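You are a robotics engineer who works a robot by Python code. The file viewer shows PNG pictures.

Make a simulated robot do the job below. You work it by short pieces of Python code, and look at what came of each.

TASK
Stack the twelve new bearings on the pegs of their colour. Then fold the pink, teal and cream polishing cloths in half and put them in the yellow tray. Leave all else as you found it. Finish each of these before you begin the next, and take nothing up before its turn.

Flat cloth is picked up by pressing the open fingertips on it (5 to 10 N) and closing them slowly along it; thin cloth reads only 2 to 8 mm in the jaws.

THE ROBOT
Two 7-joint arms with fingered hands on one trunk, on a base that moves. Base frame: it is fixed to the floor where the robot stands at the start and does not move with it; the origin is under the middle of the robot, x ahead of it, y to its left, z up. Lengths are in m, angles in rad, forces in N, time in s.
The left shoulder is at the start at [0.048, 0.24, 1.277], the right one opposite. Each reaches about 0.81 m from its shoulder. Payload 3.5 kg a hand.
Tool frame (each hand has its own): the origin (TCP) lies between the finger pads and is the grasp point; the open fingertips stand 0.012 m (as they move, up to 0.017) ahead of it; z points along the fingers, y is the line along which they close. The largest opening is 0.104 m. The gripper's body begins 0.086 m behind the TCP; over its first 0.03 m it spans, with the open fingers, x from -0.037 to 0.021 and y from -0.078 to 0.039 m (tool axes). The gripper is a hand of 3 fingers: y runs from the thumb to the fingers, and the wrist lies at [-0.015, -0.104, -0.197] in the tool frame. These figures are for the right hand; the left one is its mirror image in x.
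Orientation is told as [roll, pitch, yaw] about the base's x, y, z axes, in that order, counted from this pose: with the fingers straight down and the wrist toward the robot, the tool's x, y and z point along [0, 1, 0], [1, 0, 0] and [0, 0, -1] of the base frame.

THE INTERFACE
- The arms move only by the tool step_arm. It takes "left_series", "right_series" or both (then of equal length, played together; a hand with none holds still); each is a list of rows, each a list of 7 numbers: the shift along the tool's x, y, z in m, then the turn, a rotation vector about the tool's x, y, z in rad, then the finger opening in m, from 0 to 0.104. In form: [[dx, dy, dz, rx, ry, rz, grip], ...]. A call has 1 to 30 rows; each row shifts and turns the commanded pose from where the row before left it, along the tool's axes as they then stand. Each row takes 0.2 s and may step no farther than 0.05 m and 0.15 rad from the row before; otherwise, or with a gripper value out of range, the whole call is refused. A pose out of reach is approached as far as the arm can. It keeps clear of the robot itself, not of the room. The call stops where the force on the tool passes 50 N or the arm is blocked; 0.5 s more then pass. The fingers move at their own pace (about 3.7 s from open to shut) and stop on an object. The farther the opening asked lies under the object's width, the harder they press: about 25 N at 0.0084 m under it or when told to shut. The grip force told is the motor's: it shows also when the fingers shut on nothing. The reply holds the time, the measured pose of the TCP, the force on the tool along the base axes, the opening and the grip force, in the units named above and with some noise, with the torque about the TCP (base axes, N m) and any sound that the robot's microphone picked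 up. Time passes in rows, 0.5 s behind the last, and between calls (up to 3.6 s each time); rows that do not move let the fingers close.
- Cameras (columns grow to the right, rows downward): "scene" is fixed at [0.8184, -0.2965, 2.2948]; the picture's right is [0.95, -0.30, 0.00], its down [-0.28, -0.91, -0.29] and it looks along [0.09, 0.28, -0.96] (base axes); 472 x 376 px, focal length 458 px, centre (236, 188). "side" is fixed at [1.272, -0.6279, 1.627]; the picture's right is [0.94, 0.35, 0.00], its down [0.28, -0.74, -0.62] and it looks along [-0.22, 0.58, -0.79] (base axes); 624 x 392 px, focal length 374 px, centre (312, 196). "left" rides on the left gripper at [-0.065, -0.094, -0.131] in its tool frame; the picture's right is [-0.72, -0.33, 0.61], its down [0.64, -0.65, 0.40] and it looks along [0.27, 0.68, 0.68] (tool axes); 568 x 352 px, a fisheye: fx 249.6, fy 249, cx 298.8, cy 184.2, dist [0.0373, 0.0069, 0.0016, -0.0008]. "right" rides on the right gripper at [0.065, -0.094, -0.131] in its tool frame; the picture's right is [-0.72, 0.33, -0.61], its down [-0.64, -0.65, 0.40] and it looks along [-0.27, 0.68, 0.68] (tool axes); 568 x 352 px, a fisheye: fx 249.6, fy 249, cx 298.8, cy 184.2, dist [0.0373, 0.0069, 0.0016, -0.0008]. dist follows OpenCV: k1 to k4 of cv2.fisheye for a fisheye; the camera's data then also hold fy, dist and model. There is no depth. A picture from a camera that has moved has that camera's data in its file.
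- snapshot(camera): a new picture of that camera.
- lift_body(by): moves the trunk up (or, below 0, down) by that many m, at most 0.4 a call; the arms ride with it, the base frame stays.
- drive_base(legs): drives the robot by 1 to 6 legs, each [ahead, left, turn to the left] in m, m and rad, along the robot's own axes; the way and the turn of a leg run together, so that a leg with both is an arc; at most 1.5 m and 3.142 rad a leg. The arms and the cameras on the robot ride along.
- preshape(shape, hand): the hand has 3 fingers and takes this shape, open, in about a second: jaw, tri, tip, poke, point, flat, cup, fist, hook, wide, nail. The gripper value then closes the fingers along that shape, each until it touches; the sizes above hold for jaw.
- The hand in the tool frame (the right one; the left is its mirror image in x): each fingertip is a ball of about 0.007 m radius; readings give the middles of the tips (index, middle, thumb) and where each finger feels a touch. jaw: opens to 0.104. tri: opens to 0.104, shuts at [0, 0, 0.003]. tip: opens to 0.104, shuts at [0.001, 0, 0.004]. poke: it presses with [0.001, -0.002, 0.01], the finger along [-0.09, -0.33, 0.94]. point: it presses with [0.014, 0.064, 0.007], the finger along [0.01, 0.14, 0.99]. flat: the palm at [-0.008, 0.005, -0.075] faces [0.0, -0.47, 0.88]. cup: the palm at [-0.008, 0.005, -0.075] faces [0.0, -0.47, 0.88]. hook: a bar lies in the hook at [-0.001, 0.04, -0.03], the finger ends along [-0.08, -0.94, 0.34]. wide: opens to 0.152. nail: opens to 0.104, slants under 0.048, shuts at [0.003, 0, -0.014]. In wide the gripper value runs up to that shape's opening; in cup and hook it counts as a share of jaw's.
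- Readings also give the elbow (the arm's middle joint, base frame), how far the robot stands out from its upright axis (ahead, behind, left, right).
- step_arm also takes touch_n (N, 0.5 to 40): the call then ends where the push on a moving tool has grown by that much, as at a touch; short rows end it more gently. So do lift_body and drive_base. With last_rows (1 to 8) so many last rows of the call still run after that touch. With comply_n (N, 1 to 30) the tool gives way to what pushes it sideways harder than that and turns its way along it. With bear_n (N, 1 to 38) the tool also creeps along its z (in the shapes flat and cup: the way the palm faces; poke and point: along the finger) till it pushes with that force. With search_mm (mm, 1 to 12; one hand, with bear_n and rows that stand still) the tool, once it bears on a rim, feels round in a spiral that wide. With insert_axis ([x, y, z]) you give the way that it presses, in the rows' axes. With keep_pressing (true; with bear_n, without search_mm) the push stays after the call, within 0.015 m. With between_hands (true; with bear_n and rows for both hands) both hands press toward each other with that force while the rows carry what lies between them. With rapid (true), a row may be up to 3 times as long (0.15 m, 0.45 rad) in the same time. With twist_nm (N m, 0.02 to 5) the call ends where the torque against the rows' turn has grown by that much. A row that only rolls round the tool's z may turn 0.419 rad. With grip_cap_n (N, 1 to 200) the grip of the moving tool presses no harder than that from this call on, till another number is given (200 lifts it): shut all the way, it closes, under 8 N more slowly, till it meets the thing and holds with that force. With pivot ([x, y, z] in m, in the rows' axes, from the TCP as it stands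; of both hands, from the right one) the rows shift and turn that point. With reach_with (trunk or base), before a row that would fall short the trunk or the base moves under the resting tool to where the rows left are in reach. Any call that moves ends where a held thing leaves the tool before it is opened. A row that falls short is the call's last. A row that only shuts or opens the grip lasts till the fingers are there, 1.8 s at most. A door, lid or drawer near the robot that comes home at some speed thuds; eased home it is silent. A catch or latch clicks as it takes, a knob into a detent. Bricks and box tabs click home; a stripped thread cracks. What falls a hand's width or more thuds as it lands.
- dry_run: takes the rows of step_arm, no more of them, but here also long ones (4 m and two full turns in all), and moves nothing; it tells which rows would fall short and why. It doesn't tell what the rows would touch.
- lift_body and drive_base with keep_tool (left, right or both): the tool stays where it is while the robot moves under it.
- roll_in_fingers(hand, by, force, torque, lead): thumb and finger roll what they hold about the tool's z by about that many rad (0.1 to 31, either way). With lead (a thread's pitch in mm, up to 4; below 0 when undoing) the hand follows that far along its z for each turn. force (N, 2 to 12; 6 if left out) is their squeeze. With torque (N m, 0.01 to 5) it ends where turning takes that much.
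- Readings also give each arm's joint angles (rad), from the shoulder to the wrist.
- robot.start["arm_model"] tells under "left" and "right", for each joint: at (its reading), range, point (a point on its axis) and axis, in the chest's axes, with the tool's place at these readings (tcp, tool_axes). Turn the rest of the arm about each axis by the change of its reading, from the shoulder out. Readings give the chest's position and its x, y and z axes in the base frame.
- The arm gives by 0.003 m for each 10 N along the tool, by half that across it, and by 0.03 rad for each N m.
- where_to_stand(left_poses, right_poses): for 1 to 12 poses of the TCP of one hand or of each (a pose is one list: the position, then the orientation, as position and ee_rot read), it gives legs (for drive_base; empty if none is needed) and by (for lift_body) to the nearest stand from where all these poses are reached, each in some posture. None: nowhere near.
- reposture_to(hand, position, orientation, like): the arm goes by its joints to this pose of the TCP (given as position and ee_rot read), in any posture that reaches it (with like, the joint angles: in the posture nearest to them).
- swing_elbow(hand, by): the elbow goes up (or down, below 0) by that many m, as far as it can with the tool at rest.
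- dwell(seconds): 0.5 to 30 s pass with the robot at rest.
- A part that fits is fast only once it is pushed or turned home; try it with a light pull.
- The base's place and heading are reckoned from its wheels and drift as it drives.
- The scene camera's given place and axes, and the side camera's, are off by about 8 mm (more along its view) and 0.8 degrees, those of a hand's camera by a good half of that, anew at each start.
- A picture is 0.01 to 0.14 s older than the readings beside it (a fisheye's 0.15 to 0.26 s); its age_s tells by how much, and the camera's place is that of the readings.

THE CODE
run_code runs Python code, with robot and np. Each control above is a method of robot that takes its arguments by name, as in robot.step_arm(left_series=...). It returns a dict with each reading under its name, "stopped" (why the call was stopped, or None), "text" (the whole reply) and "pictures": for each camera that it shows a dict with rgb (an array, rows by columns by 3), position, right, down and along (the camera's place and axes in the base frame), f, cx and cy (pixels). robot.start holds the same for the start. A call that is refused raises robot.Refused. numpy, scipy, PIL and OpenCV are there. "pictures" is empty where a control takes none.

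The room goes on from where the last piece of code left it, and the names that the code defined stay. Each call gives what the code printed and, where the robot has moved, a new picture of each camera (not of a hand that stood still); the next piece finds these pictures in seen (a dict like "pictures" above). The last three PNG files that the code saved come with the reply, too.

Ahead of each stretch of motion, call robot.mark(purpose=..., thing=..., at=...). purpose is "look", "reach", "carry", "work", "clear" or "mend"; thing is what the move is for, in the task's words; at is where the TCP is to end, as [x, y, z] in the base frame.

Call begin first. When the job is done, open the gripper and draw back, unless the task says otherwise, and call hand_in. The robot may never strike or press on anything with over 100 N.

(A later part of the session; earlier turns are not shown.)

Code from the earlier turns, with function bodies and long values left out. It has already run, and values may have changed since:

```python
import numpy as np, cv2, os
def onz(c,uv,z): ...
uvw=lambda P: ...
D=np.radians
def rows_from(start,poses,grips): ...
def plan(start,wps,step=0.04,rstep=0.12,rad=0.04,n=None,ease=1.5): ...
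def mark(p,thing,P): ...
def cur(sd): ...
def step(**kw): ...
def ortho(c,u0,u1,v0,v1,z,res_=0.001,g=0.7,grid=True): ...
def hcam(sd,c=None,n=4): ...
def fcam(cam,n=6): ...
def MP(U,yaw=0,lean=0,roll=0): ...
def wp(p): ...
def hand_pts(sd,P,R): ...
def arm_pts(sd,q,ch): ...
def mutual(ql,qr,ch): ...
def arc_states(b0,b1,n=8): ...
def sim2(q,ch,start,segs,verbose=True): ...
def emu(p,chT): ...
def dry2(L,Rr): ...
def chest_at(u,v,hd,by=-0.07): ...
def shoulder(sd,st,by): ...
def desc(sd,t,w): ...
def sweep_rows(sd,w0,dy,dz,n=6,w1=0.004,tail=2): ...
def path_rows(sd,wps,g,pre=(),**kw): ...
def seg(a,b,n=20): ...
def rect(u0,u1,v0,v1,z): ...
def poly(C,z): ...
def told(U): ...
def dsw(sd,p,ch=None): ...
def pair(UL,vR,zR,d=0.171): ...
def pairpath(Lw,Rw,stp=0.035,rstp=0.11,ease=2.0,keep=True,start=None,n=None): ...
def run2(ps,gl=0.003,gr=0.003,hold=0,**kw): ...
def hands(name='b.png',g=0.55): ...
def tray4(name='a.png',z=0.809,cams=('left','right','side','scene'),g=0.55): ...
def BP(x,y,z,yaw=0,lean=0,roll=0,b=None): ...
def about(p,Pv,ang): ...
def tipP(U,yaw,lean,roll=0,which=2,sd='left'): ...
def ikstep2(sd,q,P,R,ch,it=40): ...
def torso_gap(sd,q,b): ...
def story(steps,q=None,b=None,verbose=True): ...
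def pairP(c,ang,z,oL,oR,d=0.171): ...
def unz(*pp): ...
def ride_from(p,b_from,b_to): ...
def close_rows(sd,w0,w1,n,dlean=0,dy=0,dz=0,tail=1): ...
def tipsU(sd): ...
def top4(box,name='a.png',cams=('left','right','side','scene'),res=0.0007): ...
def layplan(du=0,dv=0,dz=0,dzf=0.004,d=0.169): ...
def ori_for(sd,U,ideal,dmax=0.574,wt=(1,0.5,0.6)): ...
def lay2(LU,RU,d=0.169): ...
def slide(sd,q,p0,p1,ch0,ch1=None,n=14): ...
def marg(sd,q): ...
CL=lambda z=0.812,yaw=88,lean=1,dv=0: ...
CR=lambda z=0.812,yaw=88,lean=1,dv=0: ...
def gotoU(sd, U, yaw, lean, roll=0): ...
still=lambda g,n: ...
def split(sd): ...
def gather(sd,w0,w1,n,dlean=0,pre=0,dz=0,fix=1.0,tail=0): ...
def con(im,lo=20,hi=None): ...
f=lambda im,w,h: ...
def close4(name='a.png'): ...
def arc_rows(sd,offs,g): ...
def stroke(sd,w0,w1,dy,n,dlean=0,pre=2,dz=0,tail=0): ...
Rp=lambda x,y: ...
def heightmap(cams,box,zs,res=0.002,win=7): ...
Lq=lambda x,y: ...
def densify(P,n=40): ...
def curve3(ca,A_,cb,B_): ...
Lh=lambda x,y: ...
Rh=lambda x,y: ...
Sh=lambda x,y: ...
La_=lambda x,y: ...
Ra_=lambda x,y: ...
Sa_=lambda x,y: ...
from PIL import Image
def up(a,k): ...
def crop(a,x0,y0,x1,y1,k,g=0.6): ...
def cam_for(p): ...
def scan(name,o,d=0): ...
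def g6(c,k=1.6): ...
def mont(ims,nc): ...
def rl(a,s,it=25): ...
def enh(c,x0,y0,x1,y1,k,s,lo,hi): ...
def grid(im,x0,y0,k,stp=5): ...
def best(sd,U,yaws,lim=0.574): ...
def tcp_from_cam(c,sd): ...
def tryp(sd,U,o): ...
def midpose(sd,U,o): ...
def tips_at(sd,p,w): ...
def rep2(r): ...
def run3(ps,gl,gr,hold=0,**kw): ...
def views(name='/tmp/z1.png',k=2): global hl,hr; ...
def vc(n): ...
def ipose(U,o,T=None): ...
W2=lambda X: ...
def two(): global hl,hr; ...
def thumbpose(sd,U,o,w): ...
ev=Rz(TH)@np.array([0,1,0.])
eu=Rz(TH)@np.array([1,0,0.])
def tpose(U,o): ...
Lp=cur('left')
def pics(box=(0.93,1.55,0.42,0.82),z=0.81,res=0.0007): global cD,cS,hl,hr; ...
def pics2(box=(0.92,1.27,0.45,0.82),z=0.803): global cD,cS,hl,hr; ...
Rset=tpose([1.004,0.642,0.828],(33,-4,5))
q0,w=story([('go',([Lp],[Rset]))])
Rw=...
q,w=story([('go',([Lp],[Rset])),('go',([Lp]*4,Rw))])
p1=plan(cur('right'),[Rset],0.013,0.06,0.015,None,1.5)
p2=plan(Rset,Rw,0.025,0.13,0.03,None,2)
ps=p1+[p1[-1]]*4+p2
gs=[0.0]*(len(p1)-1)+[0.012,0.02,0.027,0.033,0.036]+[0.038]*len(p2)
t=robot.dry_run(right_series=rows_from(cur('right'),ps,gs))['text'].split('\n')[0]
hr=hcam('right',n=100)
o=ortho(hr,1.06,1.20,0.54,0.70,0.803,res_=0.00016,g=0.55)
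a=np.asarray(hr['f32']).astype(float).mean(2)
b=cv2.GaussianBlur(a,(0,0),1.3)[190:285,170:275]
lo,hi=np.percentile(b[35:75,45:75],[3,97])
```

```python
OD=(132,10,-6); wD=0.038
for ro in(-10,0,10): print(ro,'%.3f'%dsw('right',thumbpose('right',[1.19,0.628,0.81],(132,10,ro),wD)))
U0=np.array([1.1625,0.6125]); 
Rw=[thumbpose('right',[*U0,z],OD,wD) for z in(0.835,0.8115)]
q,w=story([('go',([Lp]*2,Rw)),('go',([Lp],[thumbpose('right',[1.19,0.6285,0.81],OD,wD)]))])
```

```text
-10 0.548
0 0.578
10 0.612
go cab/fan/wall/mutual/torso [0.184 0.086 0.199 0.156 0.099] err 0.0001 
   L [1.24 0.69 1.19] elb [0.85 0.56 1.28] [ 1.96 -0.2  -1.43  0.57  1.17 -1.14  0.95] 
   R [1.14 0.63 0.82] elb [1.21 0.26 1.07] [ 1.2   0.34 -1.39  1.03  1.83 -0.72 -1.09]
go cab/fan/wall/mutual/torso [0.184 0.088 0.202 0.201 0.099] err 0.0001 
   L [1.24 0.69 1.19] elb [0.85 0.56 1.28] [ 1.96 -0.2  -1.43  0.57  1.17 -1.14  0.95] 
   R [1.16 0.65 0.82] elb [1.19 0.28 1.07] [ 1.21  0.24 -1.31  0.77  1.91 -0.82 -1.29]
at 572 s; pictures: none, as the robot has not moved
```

```python
ps=plan(cur('right'),[thumbpose('right',[*U0,0.84],OD,wD),thumbpose('right',[*U0,0.818],OD,wD)],0.016,0.08,0.012,None,1.2)+[thumbpose('right',[*U0,z],OD,wD) for z in(0.8135,0.811,0.8105)]
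t=robot.dry_run(right_series=rows_from(cur('right'),ps,[wD]*len(ps)))['text'].split('\n')[0]; print(len(ps),t)
if t.startswith('every'):
    mark('mend','cream polishing cloth',ps[-1][0])
    r=run3({'right':ps},0,wD); print(r['right_wrist_torque'])
    r=step(right_series=still(wD,3),bear_n=6); rep2(r); print(r['right_wrist_torque'],r['right_fingertips'])
    hr=hcam('right',n=24); enh(hr,190,170,370,335,6,0.6,3,110).save('/tmp/z1.png')
    Image.fromarray(ortho(hr,1.08,1.22,0.54,0.70,0.803,res_=0.0002,g=0.55)).save('/tmp/z2.png')
```

```text
9 every row is in reach
t 574.0 None
  left [1.2375 0.6902 1.1899] F [0.2, -0.1, 0.1] w 0.0654 gf 0.1 elb [0.85 0.56 1.28] tips [[1.275, 0.719, 1.193], [1.263, 0.728, 1.19], [1.224, 0.656, 1.181]]
  right [1.1359 0.6313 0.8179] F [0.9, -1.2, 1.4] w 0.0376 gf 0.1 elb [1.21 0.26 1.07] tips [[1.128, 0.651, 0.818], [1.157, 0.625, 0.864], [1.163, 0.612, 0.811]]
   {'cab': 0.183, 'fan': 0.088, 'wall': 0.202, 'tab': 0.322} []
[0.02, 0.06, -0.01]
t 574.8 None
  left [1.2374 0.6899 1.1901] F [0.1, -0.1, 0.5] w 0.0654 gf 0.1 elb [0.85 0.56 1.28] tips [[1.275, 0.718, 1.194], [1.263, 0.728, 1.191], [1.224, 0.656, 1.181]]
  right [1.1364 0.6313 0.8174] F [1.0, -1.9, 4.9] w 0.038 gf 0.1 elb [1.21 0.26 1.07] tips [[1.129, 0.652, 0.818], [1.157, 0.626, 0.864], [1.163, 0.612, 0.81]]
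   {'cab': 0.183, 'fan': 0.089, 'wall': 0.202, 'tab': 0.322} []
[-0.07, -0.01, -0.03] [[-0.0001, 0.0262, 0.0041], [-0.0092, -0.0036, -0.0469], [0.0005, -0.027, 0.0027]]
at 575 s; pictures: scene, right, side, z1.png, z2.png
```

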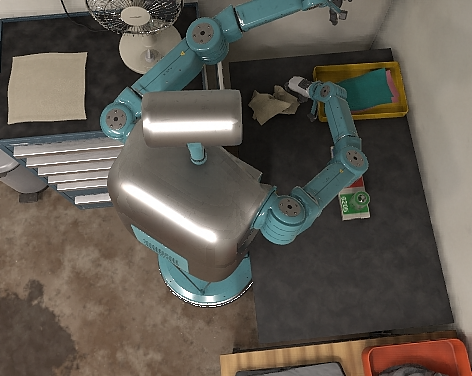

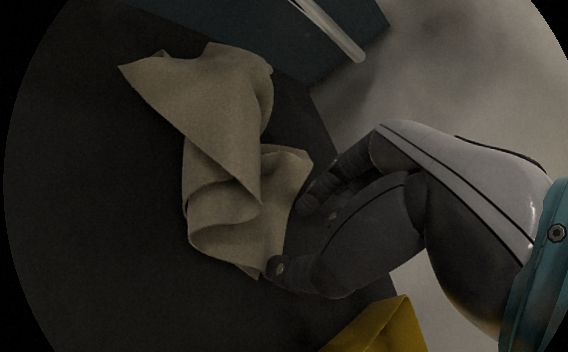

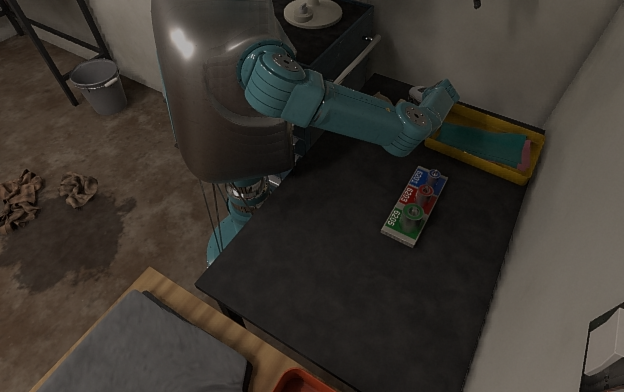

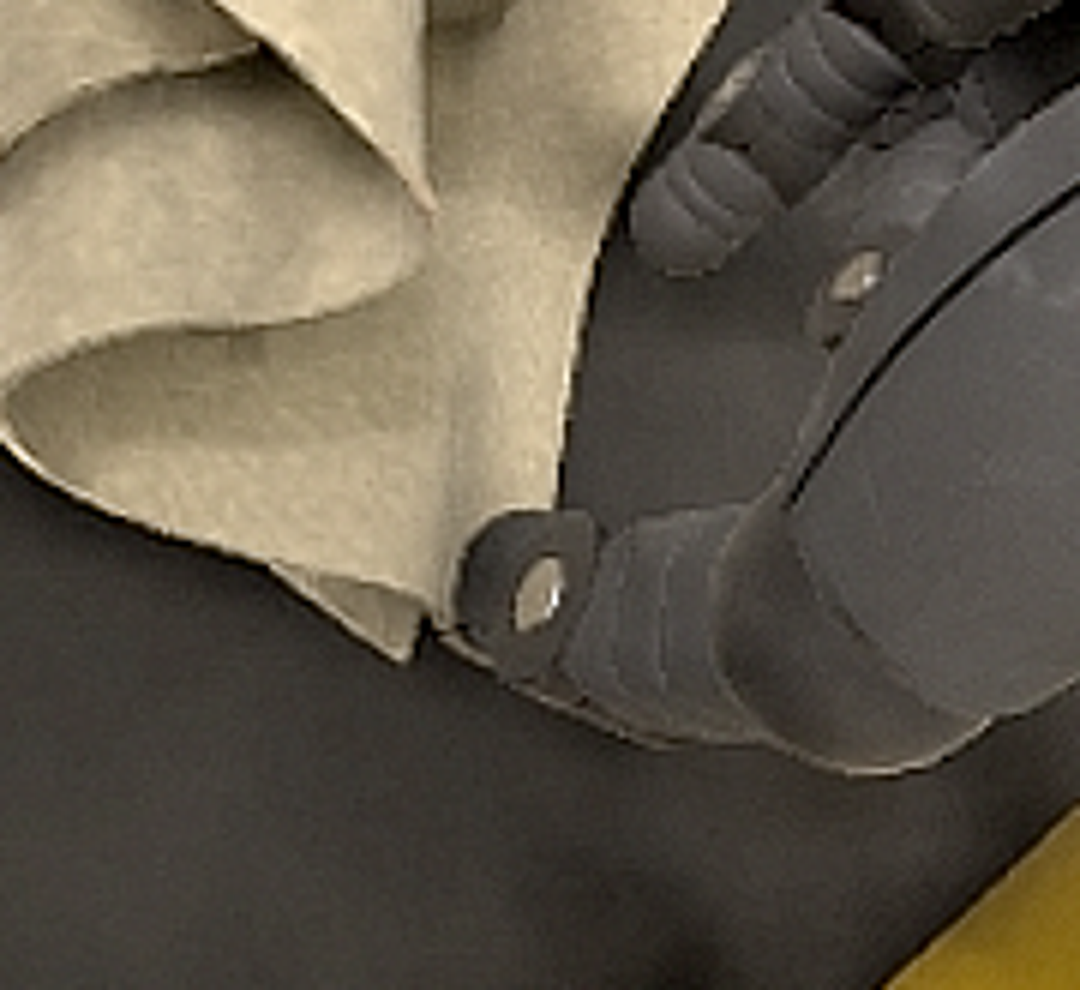

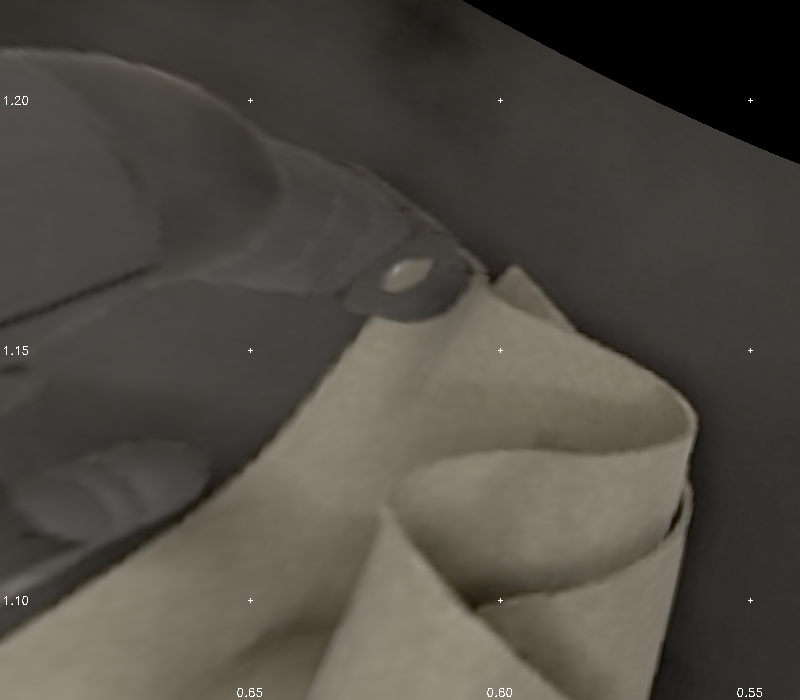

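```python
P,R=cur('right'); e=eu*np.cos(D(32))+ev*np.sin(D(32))
ps={'right':[(P+e*d+[0,0,-0.0015],R) for d in(0.0,0.002,0.006,0.011,0.016,0.021,0.026,0.030,0.032)]}
mark('mend','cream polishing cloth',ps['right'][-1][0])
r=run3(ps,0,wD,bear_n=6); print(r['right_wrist_torque'])
hr=hcam('right',n=24); enh(hr,150,130,370,335,5,0.6,3,110).save('/tmp/z1.png')
Image.fromarray(ortho(hr,1.06,1.23,0.53,0.70,0.803,res_=0.0002,g=0.55)).save('/tmp/z2.png')
```

```text
t 577.0 None
  left [1.2371 0.6899 1.1903] F [0.1, 0.0, 0.2] w 0.0654 gf 0.2 elb [0.85 0.56 1.28] tips [[1.275, 0.718, 1.194], [1.262, 0.728, 1.191], [1.224, 0.656, 1.181]]
  right [1.1617 0.6476 0.8176] F [-2.0, -1.7, 4.9] w 0.0372 gf 0.1 elb [1.19 0.28 1.07] tips [[1.154, 0.668, 0.818], [1.182, 0.642, 0.864], [1.188, 0.63, 0.81]]
   {'cab': 0.183, 'fan': 0.088, 'wall': 0.202, 'tab': 0.322} []
[-0.15, 0.08, -0.07]
at 577 s; pictures: scene, right, side, z1.png, z2.png
```

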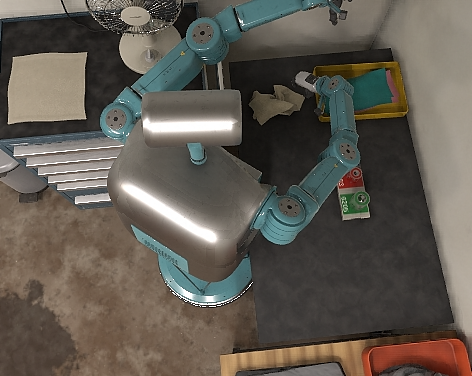

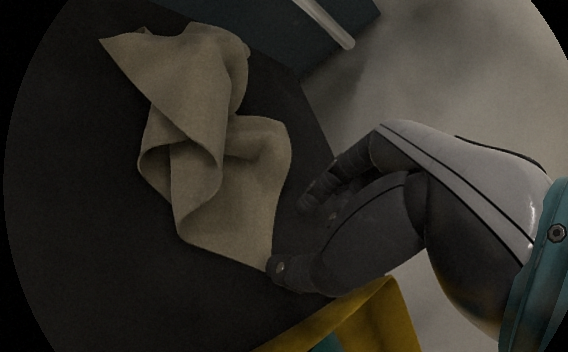

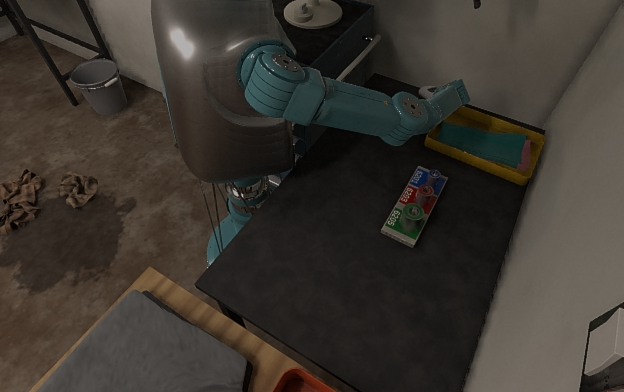

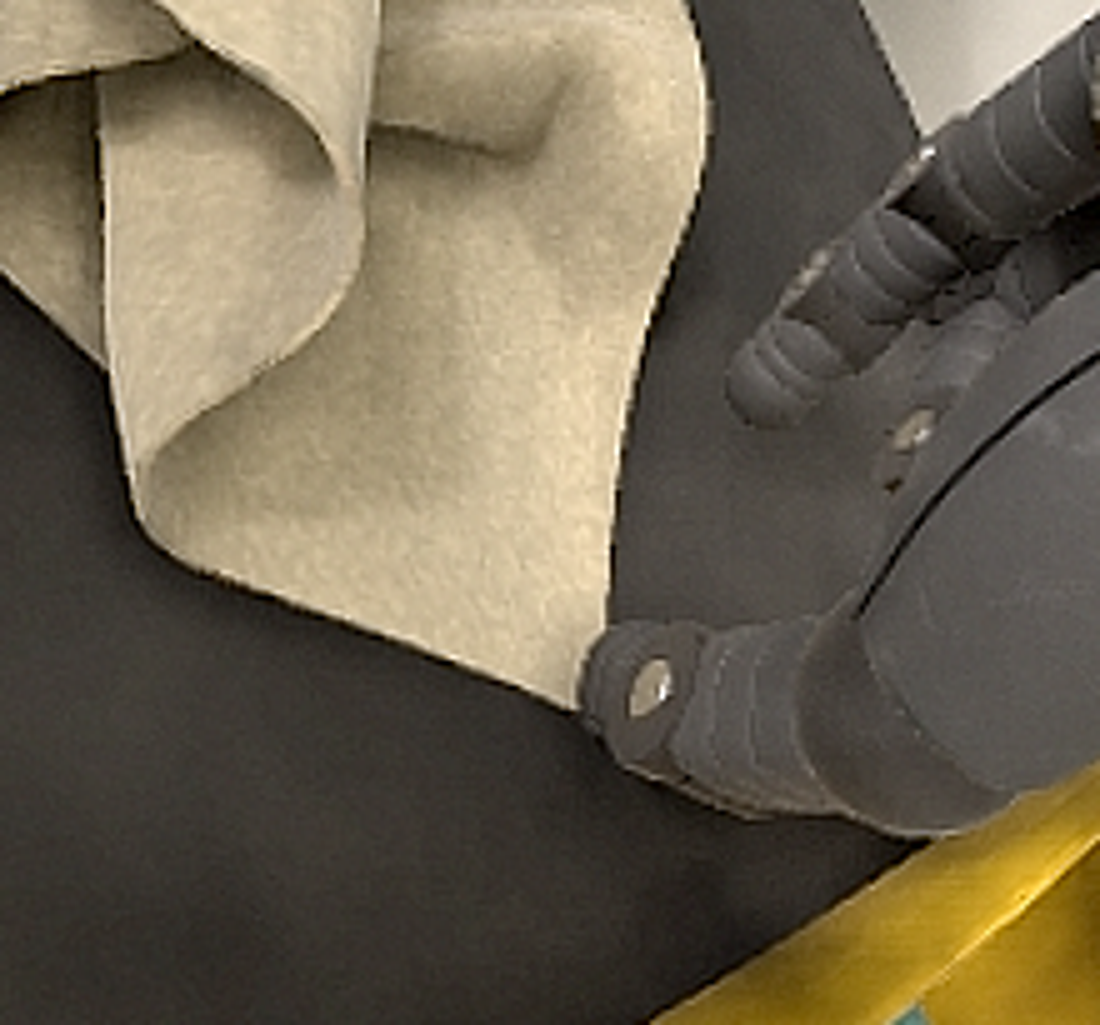

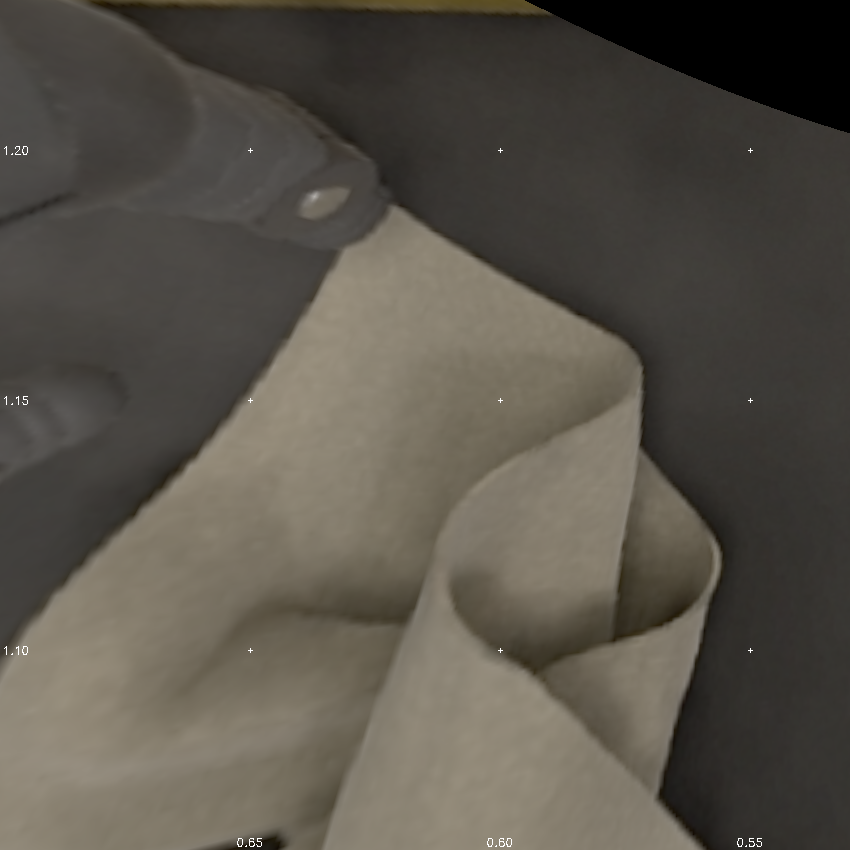

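```python
OP=(145,0,-9); wP=0.040; UM=np.array([1.154,0.634])
Rw=[thumbpose('right',[1.1875,0.6295,0.822],OD,wD),tpose([*UM,0.828],OP),tpose([*UM,0.816],OP)]
ps=plan(cur('right'),Rw,0.009,0.06,0.006,None,1.2)+[tpose([*UM,z],OP) for z in(0.812,0.8105)]
print('%.3f'%dsw('right',ps[-1]))
t=robot.dry_run(right_series=rows_from(cur('right'),ps,[wP]*len(ps)))['text'].split('\n')[0]; print(len(ps),t)
if t.startswith('every'):
    mark('mend','cream polishing cloth',ps[-1][0])
    r=run3({'right':ps},0,0.041); T0=np.array(r['right_wrist_torque']); F0=np.array(r['right_force']); print(T0)
    r=step(right_series=still(0.041,3),bear_n=8); rep2(r); print(r['right_wrist_torque'],r['right_fingertips'])
    dF=np.array(r['right_force'])-F0; dT=np.array(r['right_wrist_torque'])-T0; hy=cur('right')[1][:,1]; print('centre of load along y',np.dot([-dT[1],dT[0],0],hy)/dF[2])
    hr=hcam('right',n=24); enh(hr,170,130,370,335,5,0.6,3,110).save('/tmp/z1.png')
```

```text
0.558
11 every row is in reach
t 579.4 None
  left [1.2374 0.6901 1.19  ] F [0.4, -0.1, 0.0] w 0.0654 gf 0.0 elb [0.85 0.56 1.28] tips [[1.275, 0.719, 1.194], [1.263, 0.728, 1.191], [1.224, 0.656, 1.181]]
  right [1.1465 0.6349 0.8129] F [1.2, -1.1, 2.9] w 0.0407 gf 0.1 elb [1.18 0.29 1.08] tips [[1.134, 0.652, 0.809], [1.16, 0.634, 0.861], [1.18, 0.618, 0.81]]
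   {'cab': 0.183, 'fan': 0.088, 'wall': 0.202, 'tab': 0.322} ['right_touch: [[0.0027, 0.0304, 0.0125], -, -]']
[-0.01  0.14  0.04]
t 580.3 None
  left [1.2371 0.6896 1.1903] F [0.0, -0.1, -0.1] w 0.0654 gf 0.1 elb [0.85 0.56 1.28] tips [[1.275, 0.718, 1.194], [1.262, 0.728, 1.191], [1.224, 0.656, 1.181]]
  right [1.146  0.6351 0.8127] F [0.5, -3.5, 9.3] w 0.0407 gf 0.0 elb [1.18 0.29 1.08] tips [[1.134, 0.651, 0.808], [1.159, 0.634, 0.86], [1.18, 0.618, 0.81]]
   {'cab': 0.183, 'fan': 0.089, 'wall': 0.203, 'tab': 0.322} ['right_touch: [[0.0032, 0.0291, 0.0118], -, [0.0046, -0.0331, 0.0123]]']
[-0.09, 0.04, 0.04] [[-0.0001, 0.0269, 0.0046], [-0.0092, -0.0036, -0.0469], [0.0004, -0.0294, 0.0026]]
centre of load along y -0.019858123962108013
at 580 s; pictures: scene, right, side, z1.png
```

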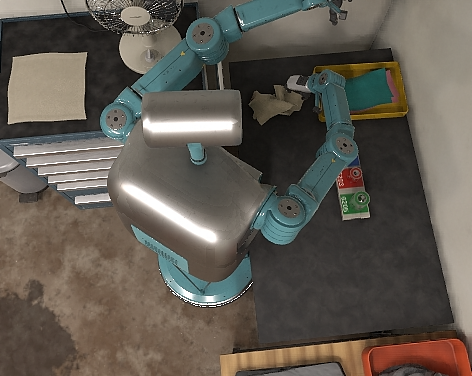

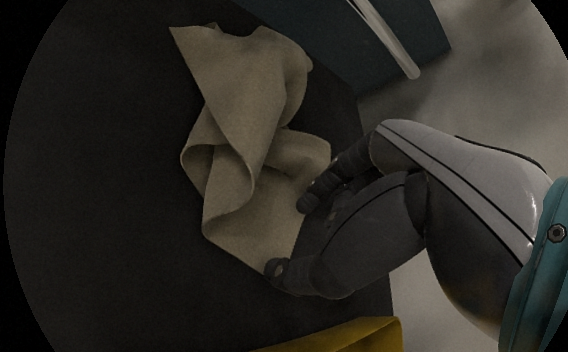

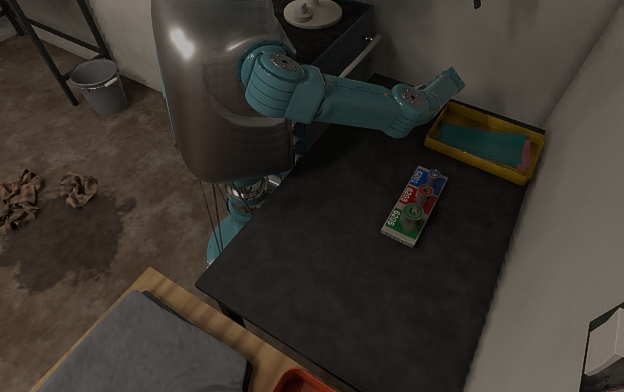

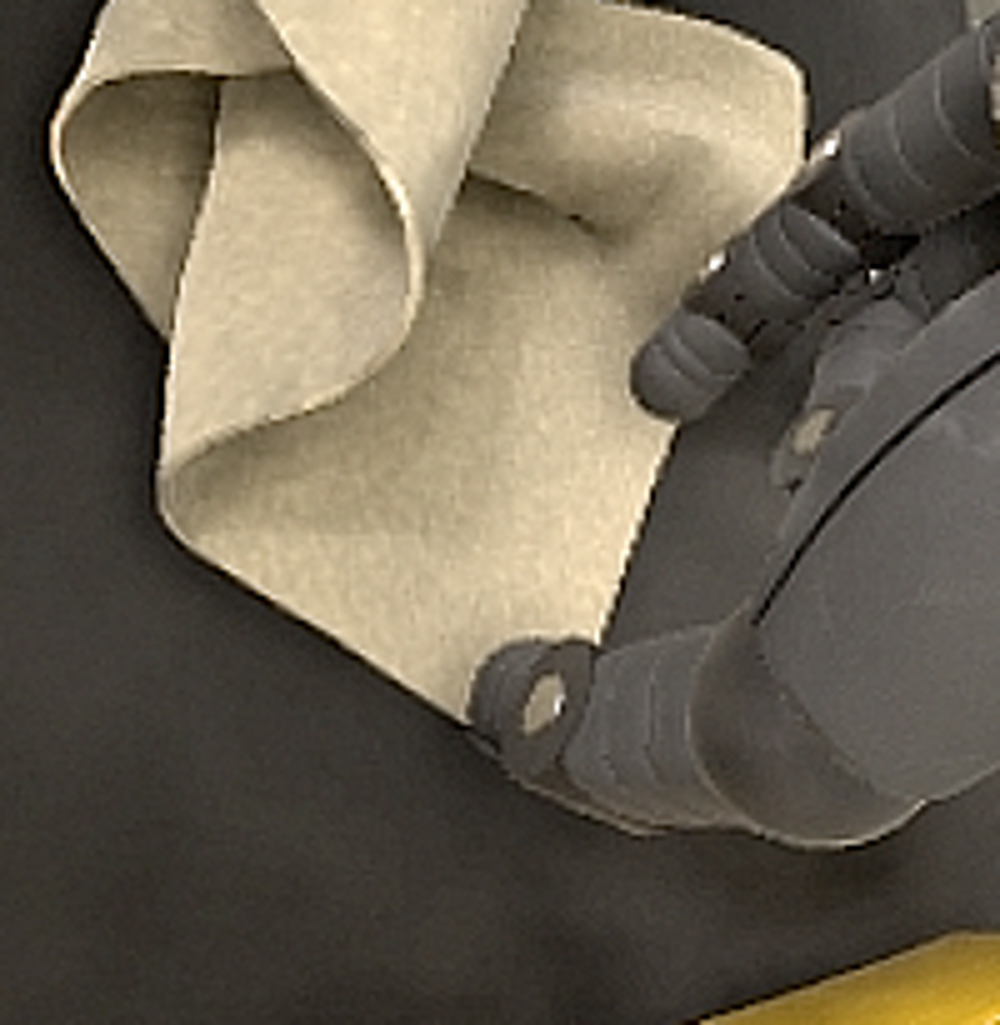

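```python
mark('mend','cream polishing cloth',tpose([1.140,0.645,0.81],OP)[0])
r=step(right_series=gather('right',0.041,0.018,8,dlean=0.0,pre=1,dz=0.0008,fix=1.0,tail=1),bear_n=8,grip_cap_n=8); rep2(r); print(r['right_wrist_torque'],r['right_fingertips'])
hr=hcam('right',n=24); enh(hr,170,130,370,335,5,0.6,3,110).save('/tmp/z1.png')
```

```text
t 582.8 None
  left [1.2374 0.6897 1.1903] F [0.5, 0.6, -0.4] w 0.0654 gf 0.1 elb [0.85 0.56 1.28] tips [[1.275, 0.718, 1.194], [1.263, 0.728, 1.191], [1.224, 0.656, 1.181]]
  right [1.1384 0.6414 0.8121] F [2.4, -2.9, 7.2] w 0.016 gf 0.9 elb [1.17 0.3  1.08] tips [[1.14, 0.647, 0.809], [1.15, 0.639, 0.867], [1.161, 0.634, 0.81]]
   {'cab': 0.183, 'fan': 0.089, 'wall': 0.202, 'tab': 0.322} ['right_touch: [[0.0041, 0.012, 0.0108], -, [0.0024, -0.0187, 0.0121]]']
[-0.05, 0.01, -0.01] [[0.0006, 0.01, 0.003], [-0.0086, -0.0033, -0.0538], [-0.0015, -0.0149, 0.0024]]
at 583 s; pictures: scene, right, side, z1.png
```

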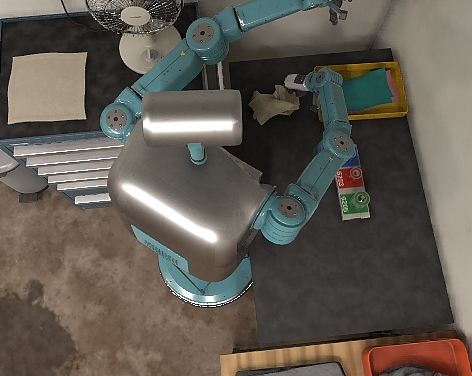

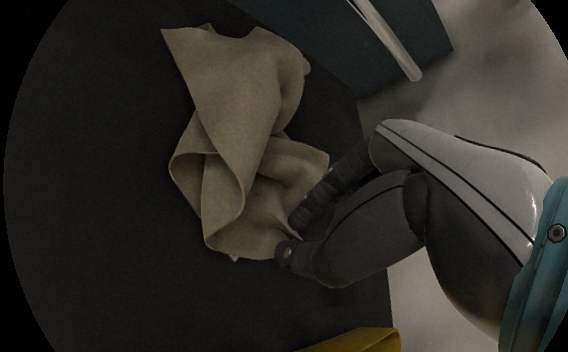

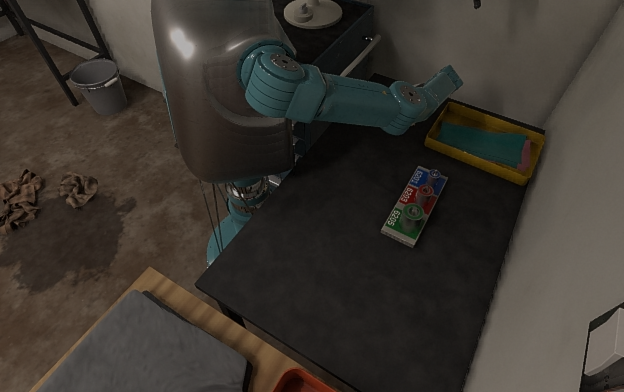

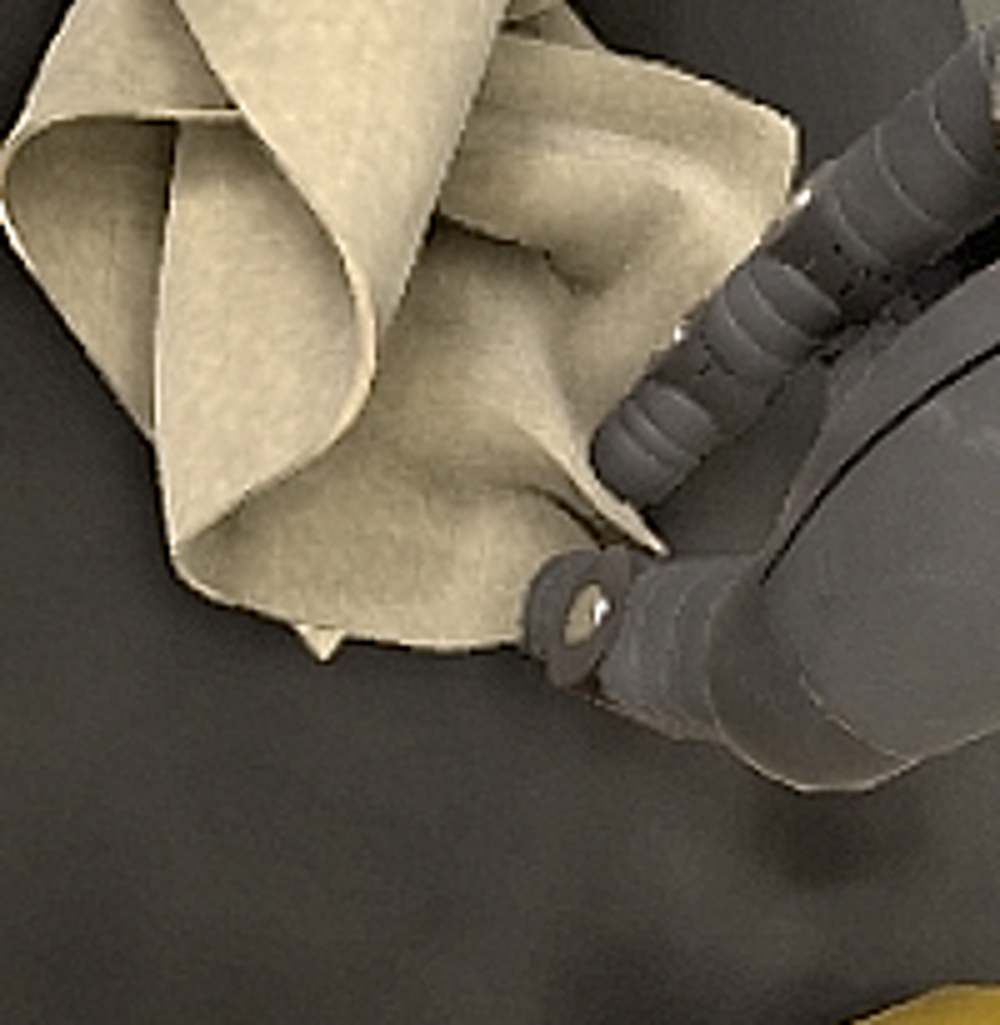

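```python
mark('mend','cream polishing cloth',tpose([1.143,0.645,0.81],OP)[0])
r=step(right_series=gather('right',0.016,0.002,5,dlean=0.0,fix=0.5,tail=1)+still(0.0,2),bear_n=7,grip_cap_n=8); rep2(r); print(r['right_fingertips'])
hr=hcam('right',n=12); A=enh(hr,200,170,350,310,5,0.6,3,110)
if r['right_gripper_force']>3:
    P,R=cur('right'); ps={'right':[(P+[0,0,z],R) for z in(0.003,0.008,0.014,0.02,0.025)]}
    mark('mend','cream polishing cloth',ps['right'][-1][0])
    r=run3(ps,0,0.0); print(r['right_fingertips'])
hr=hcam('right',n=12); mont([A,enh(hr,200,170,350,310,5,0.6,3,110)],2).save('/tmp/z1.png')
```

```text
t 584.6 None
  left [1.2373 0.6895 1.1904] F [0.0, -0.1, -0.5] w 0.0654 gf 0.0 elb [0.85 0.56 1.28] tips [[1.275, 0.718, 1.194], [1.263, 0.728, 1.191], [1.224, 0.656, 1.181]]
  right [1.135  0.6435 0.8119] F [2.5, -2.9, 6.3] w 0.008 gf 7.8 elb [1.17 0.3  1.08] tips [[1.141, 0.645, 0.809], [1.146, 0.641, 0.871], [1.154, 0.639, 0.81]]
   {'cab': 0.183, 'fan': 0.089, 'wall': 0.202, 'tab': 0.322} ['right_touch: [-, -, [0.0028, -0.014, 0.0122]]']
[[0.0015, 0.0033, 0.0025], [-0.0081, -0.0029, -0.0582], [-0.0015, -0.0105, 0.0017]]
t 586.1 None
  left [1.2375 0.6903 1.19  ] F [-0.5, -0.2, -0.1] w 0.0654 gf 0.0 elb [0.85 0.56 1.28] tips [[1.275, 0.719, 1.194], [1.263, 0.729, 1.191], [1.224, 0.656, 1.181]]
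  right [1.1345 0.6434 0.8343] F [0.9, -0.9, 0.7] w 0.0046 gf 3.0 elb [1.18 0.3  1.09] tips [[1.138, 0.646, 0.83], [1.147, 0.641, 0.89], [1.152, 0.639, 0.833]]
   {'cab': 0.183, 'fan': 0.088, 'wall': 0.202, 'tab': 0.322} []
[[0.0021, 0.0059, 0.0038], [-0.0081, -0.0035, -0.055], [-0.0007, -0.0094, 0.0017]]
at 586 s; pictures: scene, right, side, z1.png
```

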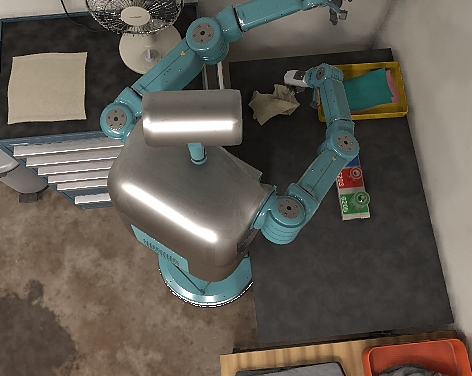

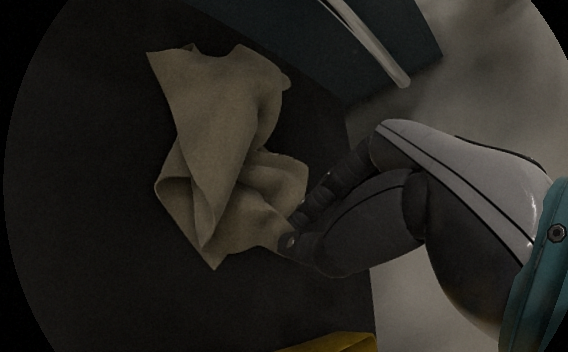

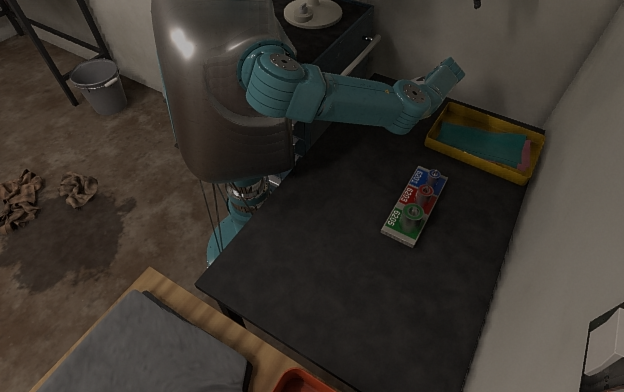

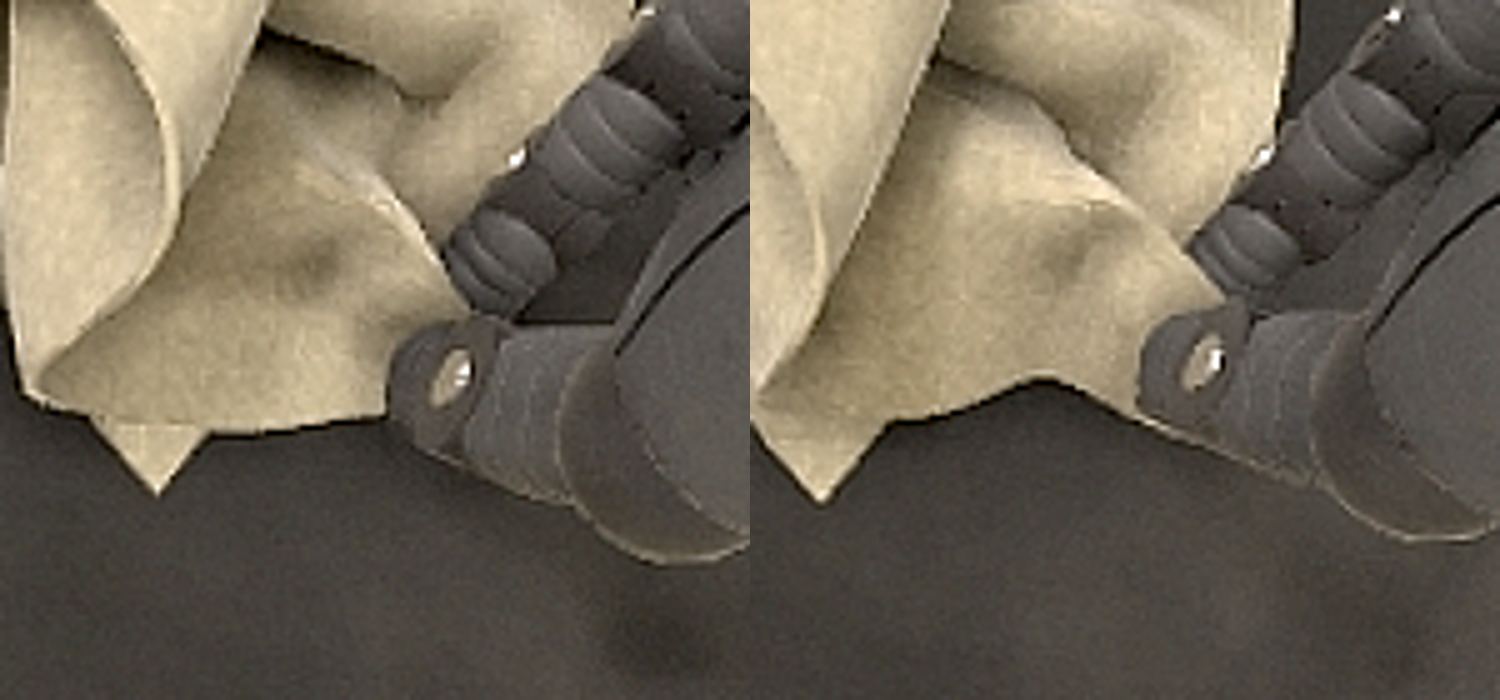

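```python
mark('mend','cream polishing cloth',cur('right')[0])
r=step(right_series=still(0.0,3),grip_cap_n=8); rep2(r); print(r['right_fingertips'])
hr=hcam('right',n=30); enh(hr,235,190,335,290,10,0.6,3,110).save('/tmp/z1.png')
hl=hcam('left',n=20); g6(hl,2).save('/tmp/z2.png')
```

```text
t 586.9 None
  left [1.2375 0.6903 1.19  ] F [-0.2, -0.4, -0.4] w 0.0654 gf 0.2 elb [0.85 0.56 1.28] tips [[1.275, 0.719, 1.194], [1.263, 0.729, 1.191], [1.224, 0.656, 1.181]]
  right [1.1345 0.6434 0.8342] F [1.1, -0.7, 0.6] w 0.0046 gf 3.5 elb [1.18 0.3  1.09] tips [[1.139, 0.647, 0.831], [1.147, 0.641, 0.89], [1.152, 0.639, 0.833]]
   {'cab': 0.183, 'fan': 0.088, 'wall': 0.202, 'tab': 0.322} []
[[0.0012, 0.0063, 0.0032], [-0.0081, -0.0035, -0.055], [-0.0007, -0.0094, 0.0017]]
at 587 s; pictures: scene, side, z1.png, z2.png
```

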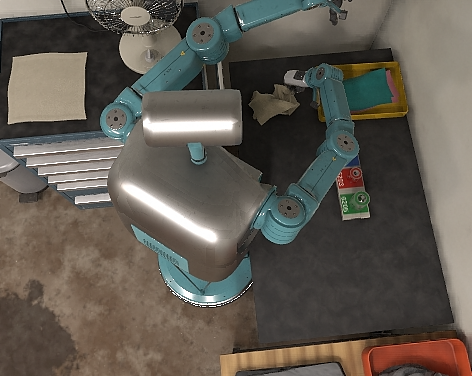

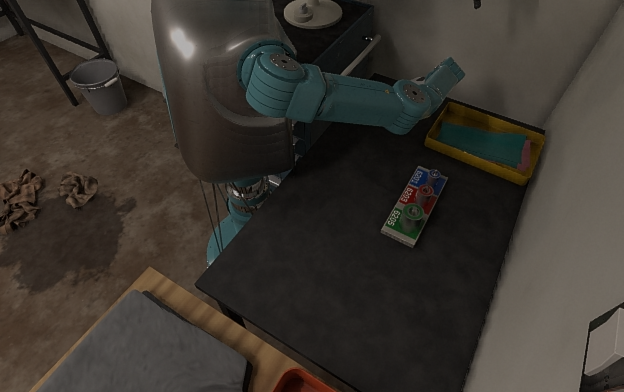

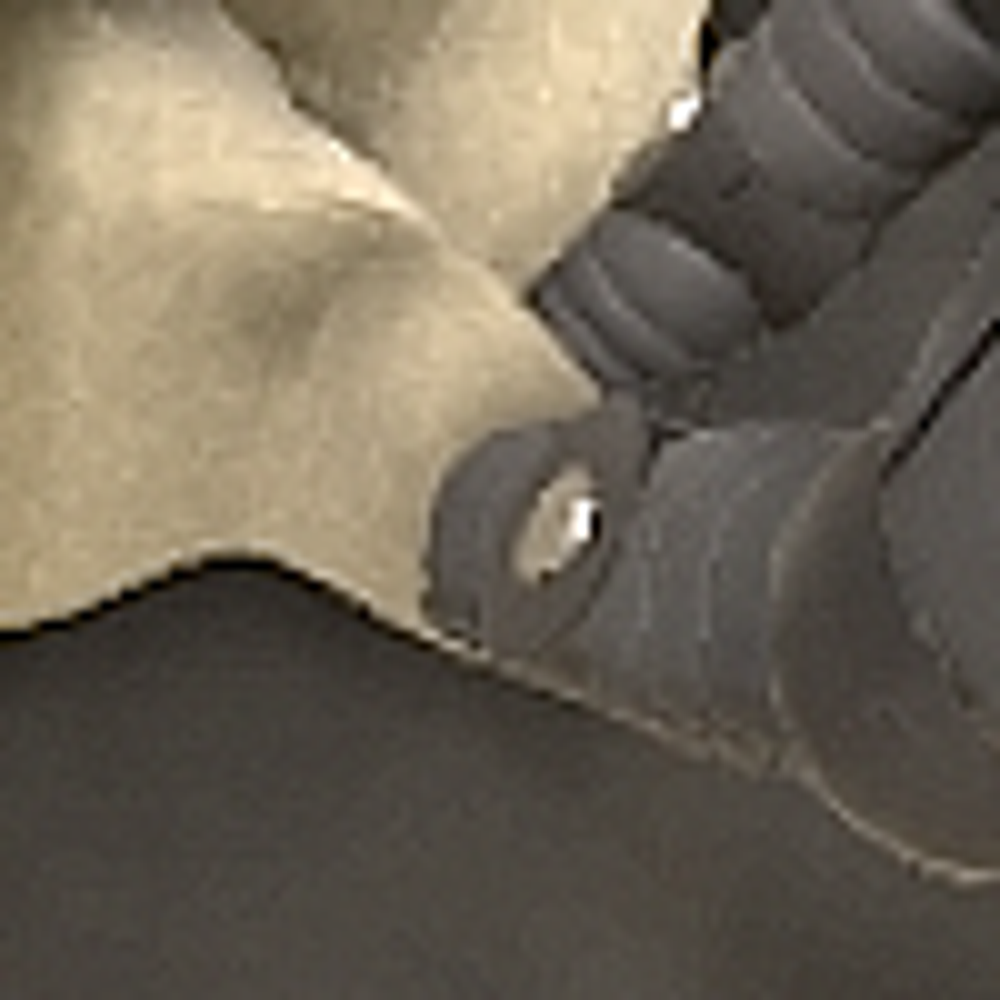

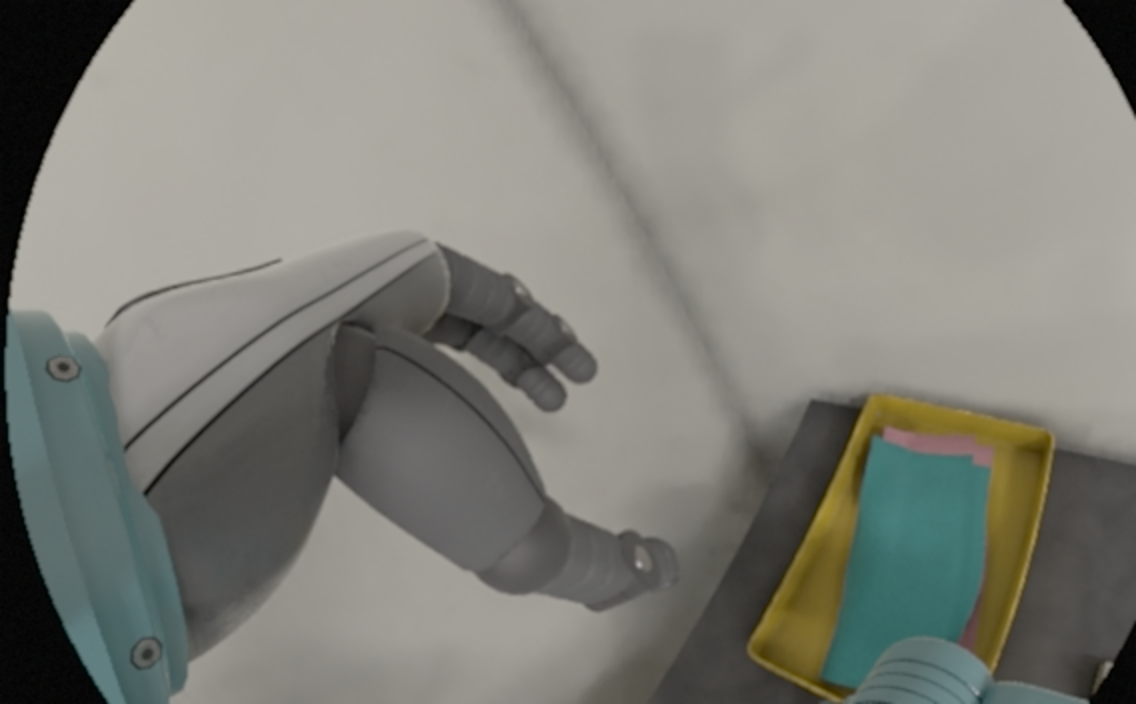

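```python
hr=hcam('right',n=60); cS=fcam('scene',30); cD=fcam('side',30)
Image.fromarray(np.concatenate([ortho(c_,0.94,1.12,0.48,0.68,0.803,res_=0.00033,g=0.5) for c_ in(hr,cS,cD)],1)).save('/tmp/z1.png')
enh(hr,130,20,300,150,8,0.7,3,110).save('/tmp/z2.png')
Rhold=tpose([1.185,0.635,0.87],(135,3,-2))
for oL in((125,0,0),(115,0,0),(115,-6,0),(125,-8,0),(115,0,8),(115,0,-8),(105,-8,0)):
    Lw=[MP([1.19,0.62,1.15],72,5,-8),MP([1.10,0.55,1.02],0.3*72+0.7*oL[0],oL[1],oL[2]),MP([1.02,0.535,0.87],*oL),MP([1.015,0.54,0.812],*oL)]
    Rw=[Rhold]*4; Rw[0]=tpose([1.17,0.638,0.86],(138,2,-4))
    print(oL,'dsw %.3f'%dsw('left',Lw[-1])); q,w=story([('go',(Lw,Rw))])
```

```text
(125, 0, 0) dsw 0.488
go cab/fan/wall/mutual/torso [0.061 0.056 0.205 0.012 0.102] err 0.0002 
   L [1.01 0.54 0.81] elb [0.83 0.58 1.11] [ 1.4  -0.11 -1.9   1.34  1.13 -1.84  2.82] 
   R [1.18 0.64 0.87] elb [1.2  0.29 1.11] [ 1.35  0.24 -1.33  0.78  1.84 -1.04 -1.15]
(115, 0, 0) dsw 0.471
go cab/fan/wall/mutual/torso [0.054 0.046 0.205 0.015 0.104] err 0.0001 
   L [1.01 0.54 0.81] elb [0.82 0.58 1.11] [ 1.39 -0.06 -1.89  1.44  1.02 -1.84  2.71] 
   R [1.18 0.64 0.87] elb [1.2  0.29 1.11] [ 1.35  0.24 -1.33  0.78  1.84 -1.04 -1.15]
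(115, -6, 0) dsw 0.462
go cab/fan/wall/mutual/torso [0.054 0.029 0.205 0.027 0.104] err 0.0001 
   L [1.01 0.54 0.81] elb [0.8  0.6  1.11] [ 1.38  0.01 -1.84  1.5   1.03 -1.77  2.68] 
   R [1.18 0.64 0.87] elb [1.2  0.29 1.11] [ 1.35  0.24 -1.33  0.78  1.84 -1.04 -1.15]
(125, -8, 0) dsw 0.471
go cab/fan/wall/mutual/torso [0.05  0.032 0.205 0.028 0.104] err 0.0001 
   L [1.01 0.54 0.81] elb [0.8 0.6 1.1] [ 1.36  0.01 -1.79  1.44  1.08 -1.79  2.79] 
   R [1.18 0.64 0.87] elb [1.2  0.29 1.11] [ 1.35  0.24 -1.33  0.78  1.84 -1.04 -1.15]
(115, 0, 8) dsw 0.495
go cab/fan/wall/mutual/torso [ 0.065  0.06   0.205 -0.003  0.096] err 0.0002 
   L [1.01 0.54 0.81] elb [0.83 0.57 1.11] [ 1.41 -0.13 -1.91  1.29  1.14 -1.83  2.57] 
   R [1.18 0.64 0.87] elb [1.2  0.29 1.11] [ 1.35  0.24 -1.33  0.78  1.84 -1.04 -1.15]
(115, 0, -8) dsw 0.450
go cab/fan/wall/mutual/torso [0.049 0.036 0.205 0.031 0.095] err 0.0002 
   L [1.01 0.54 0.81] elb [0.81 0.59 1.1 ] [ 1.38 -0.02 -1.92  1.56  0.92 -1.82  2.86] 
   R [1.18 0.64 0.87] elb [1.2  0.29 1.11] [ 1.35  0.24 -1.33  0.78  1.84 -1.04 -1.15]
(105, -8, 0) dsw 0.447
go cab/fan/wall/mutual/torso [0.054 0.016 0.205 0.034 0.103] err 0.0002 
   L [1.01 0.54 0.81] elb [0.79 0.61 1.11] [ 1.4   0.06 -1.86  1.58  0.98 -1.7   2.56] 
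   R [1.18 0.64 0.87] elb [1.2  0.29 1.11] [ 1.35  0.24 -1.33  0.78  1.84 -1.04 -1.15]
at 587 s; pictures: z1.png, z2.png
```

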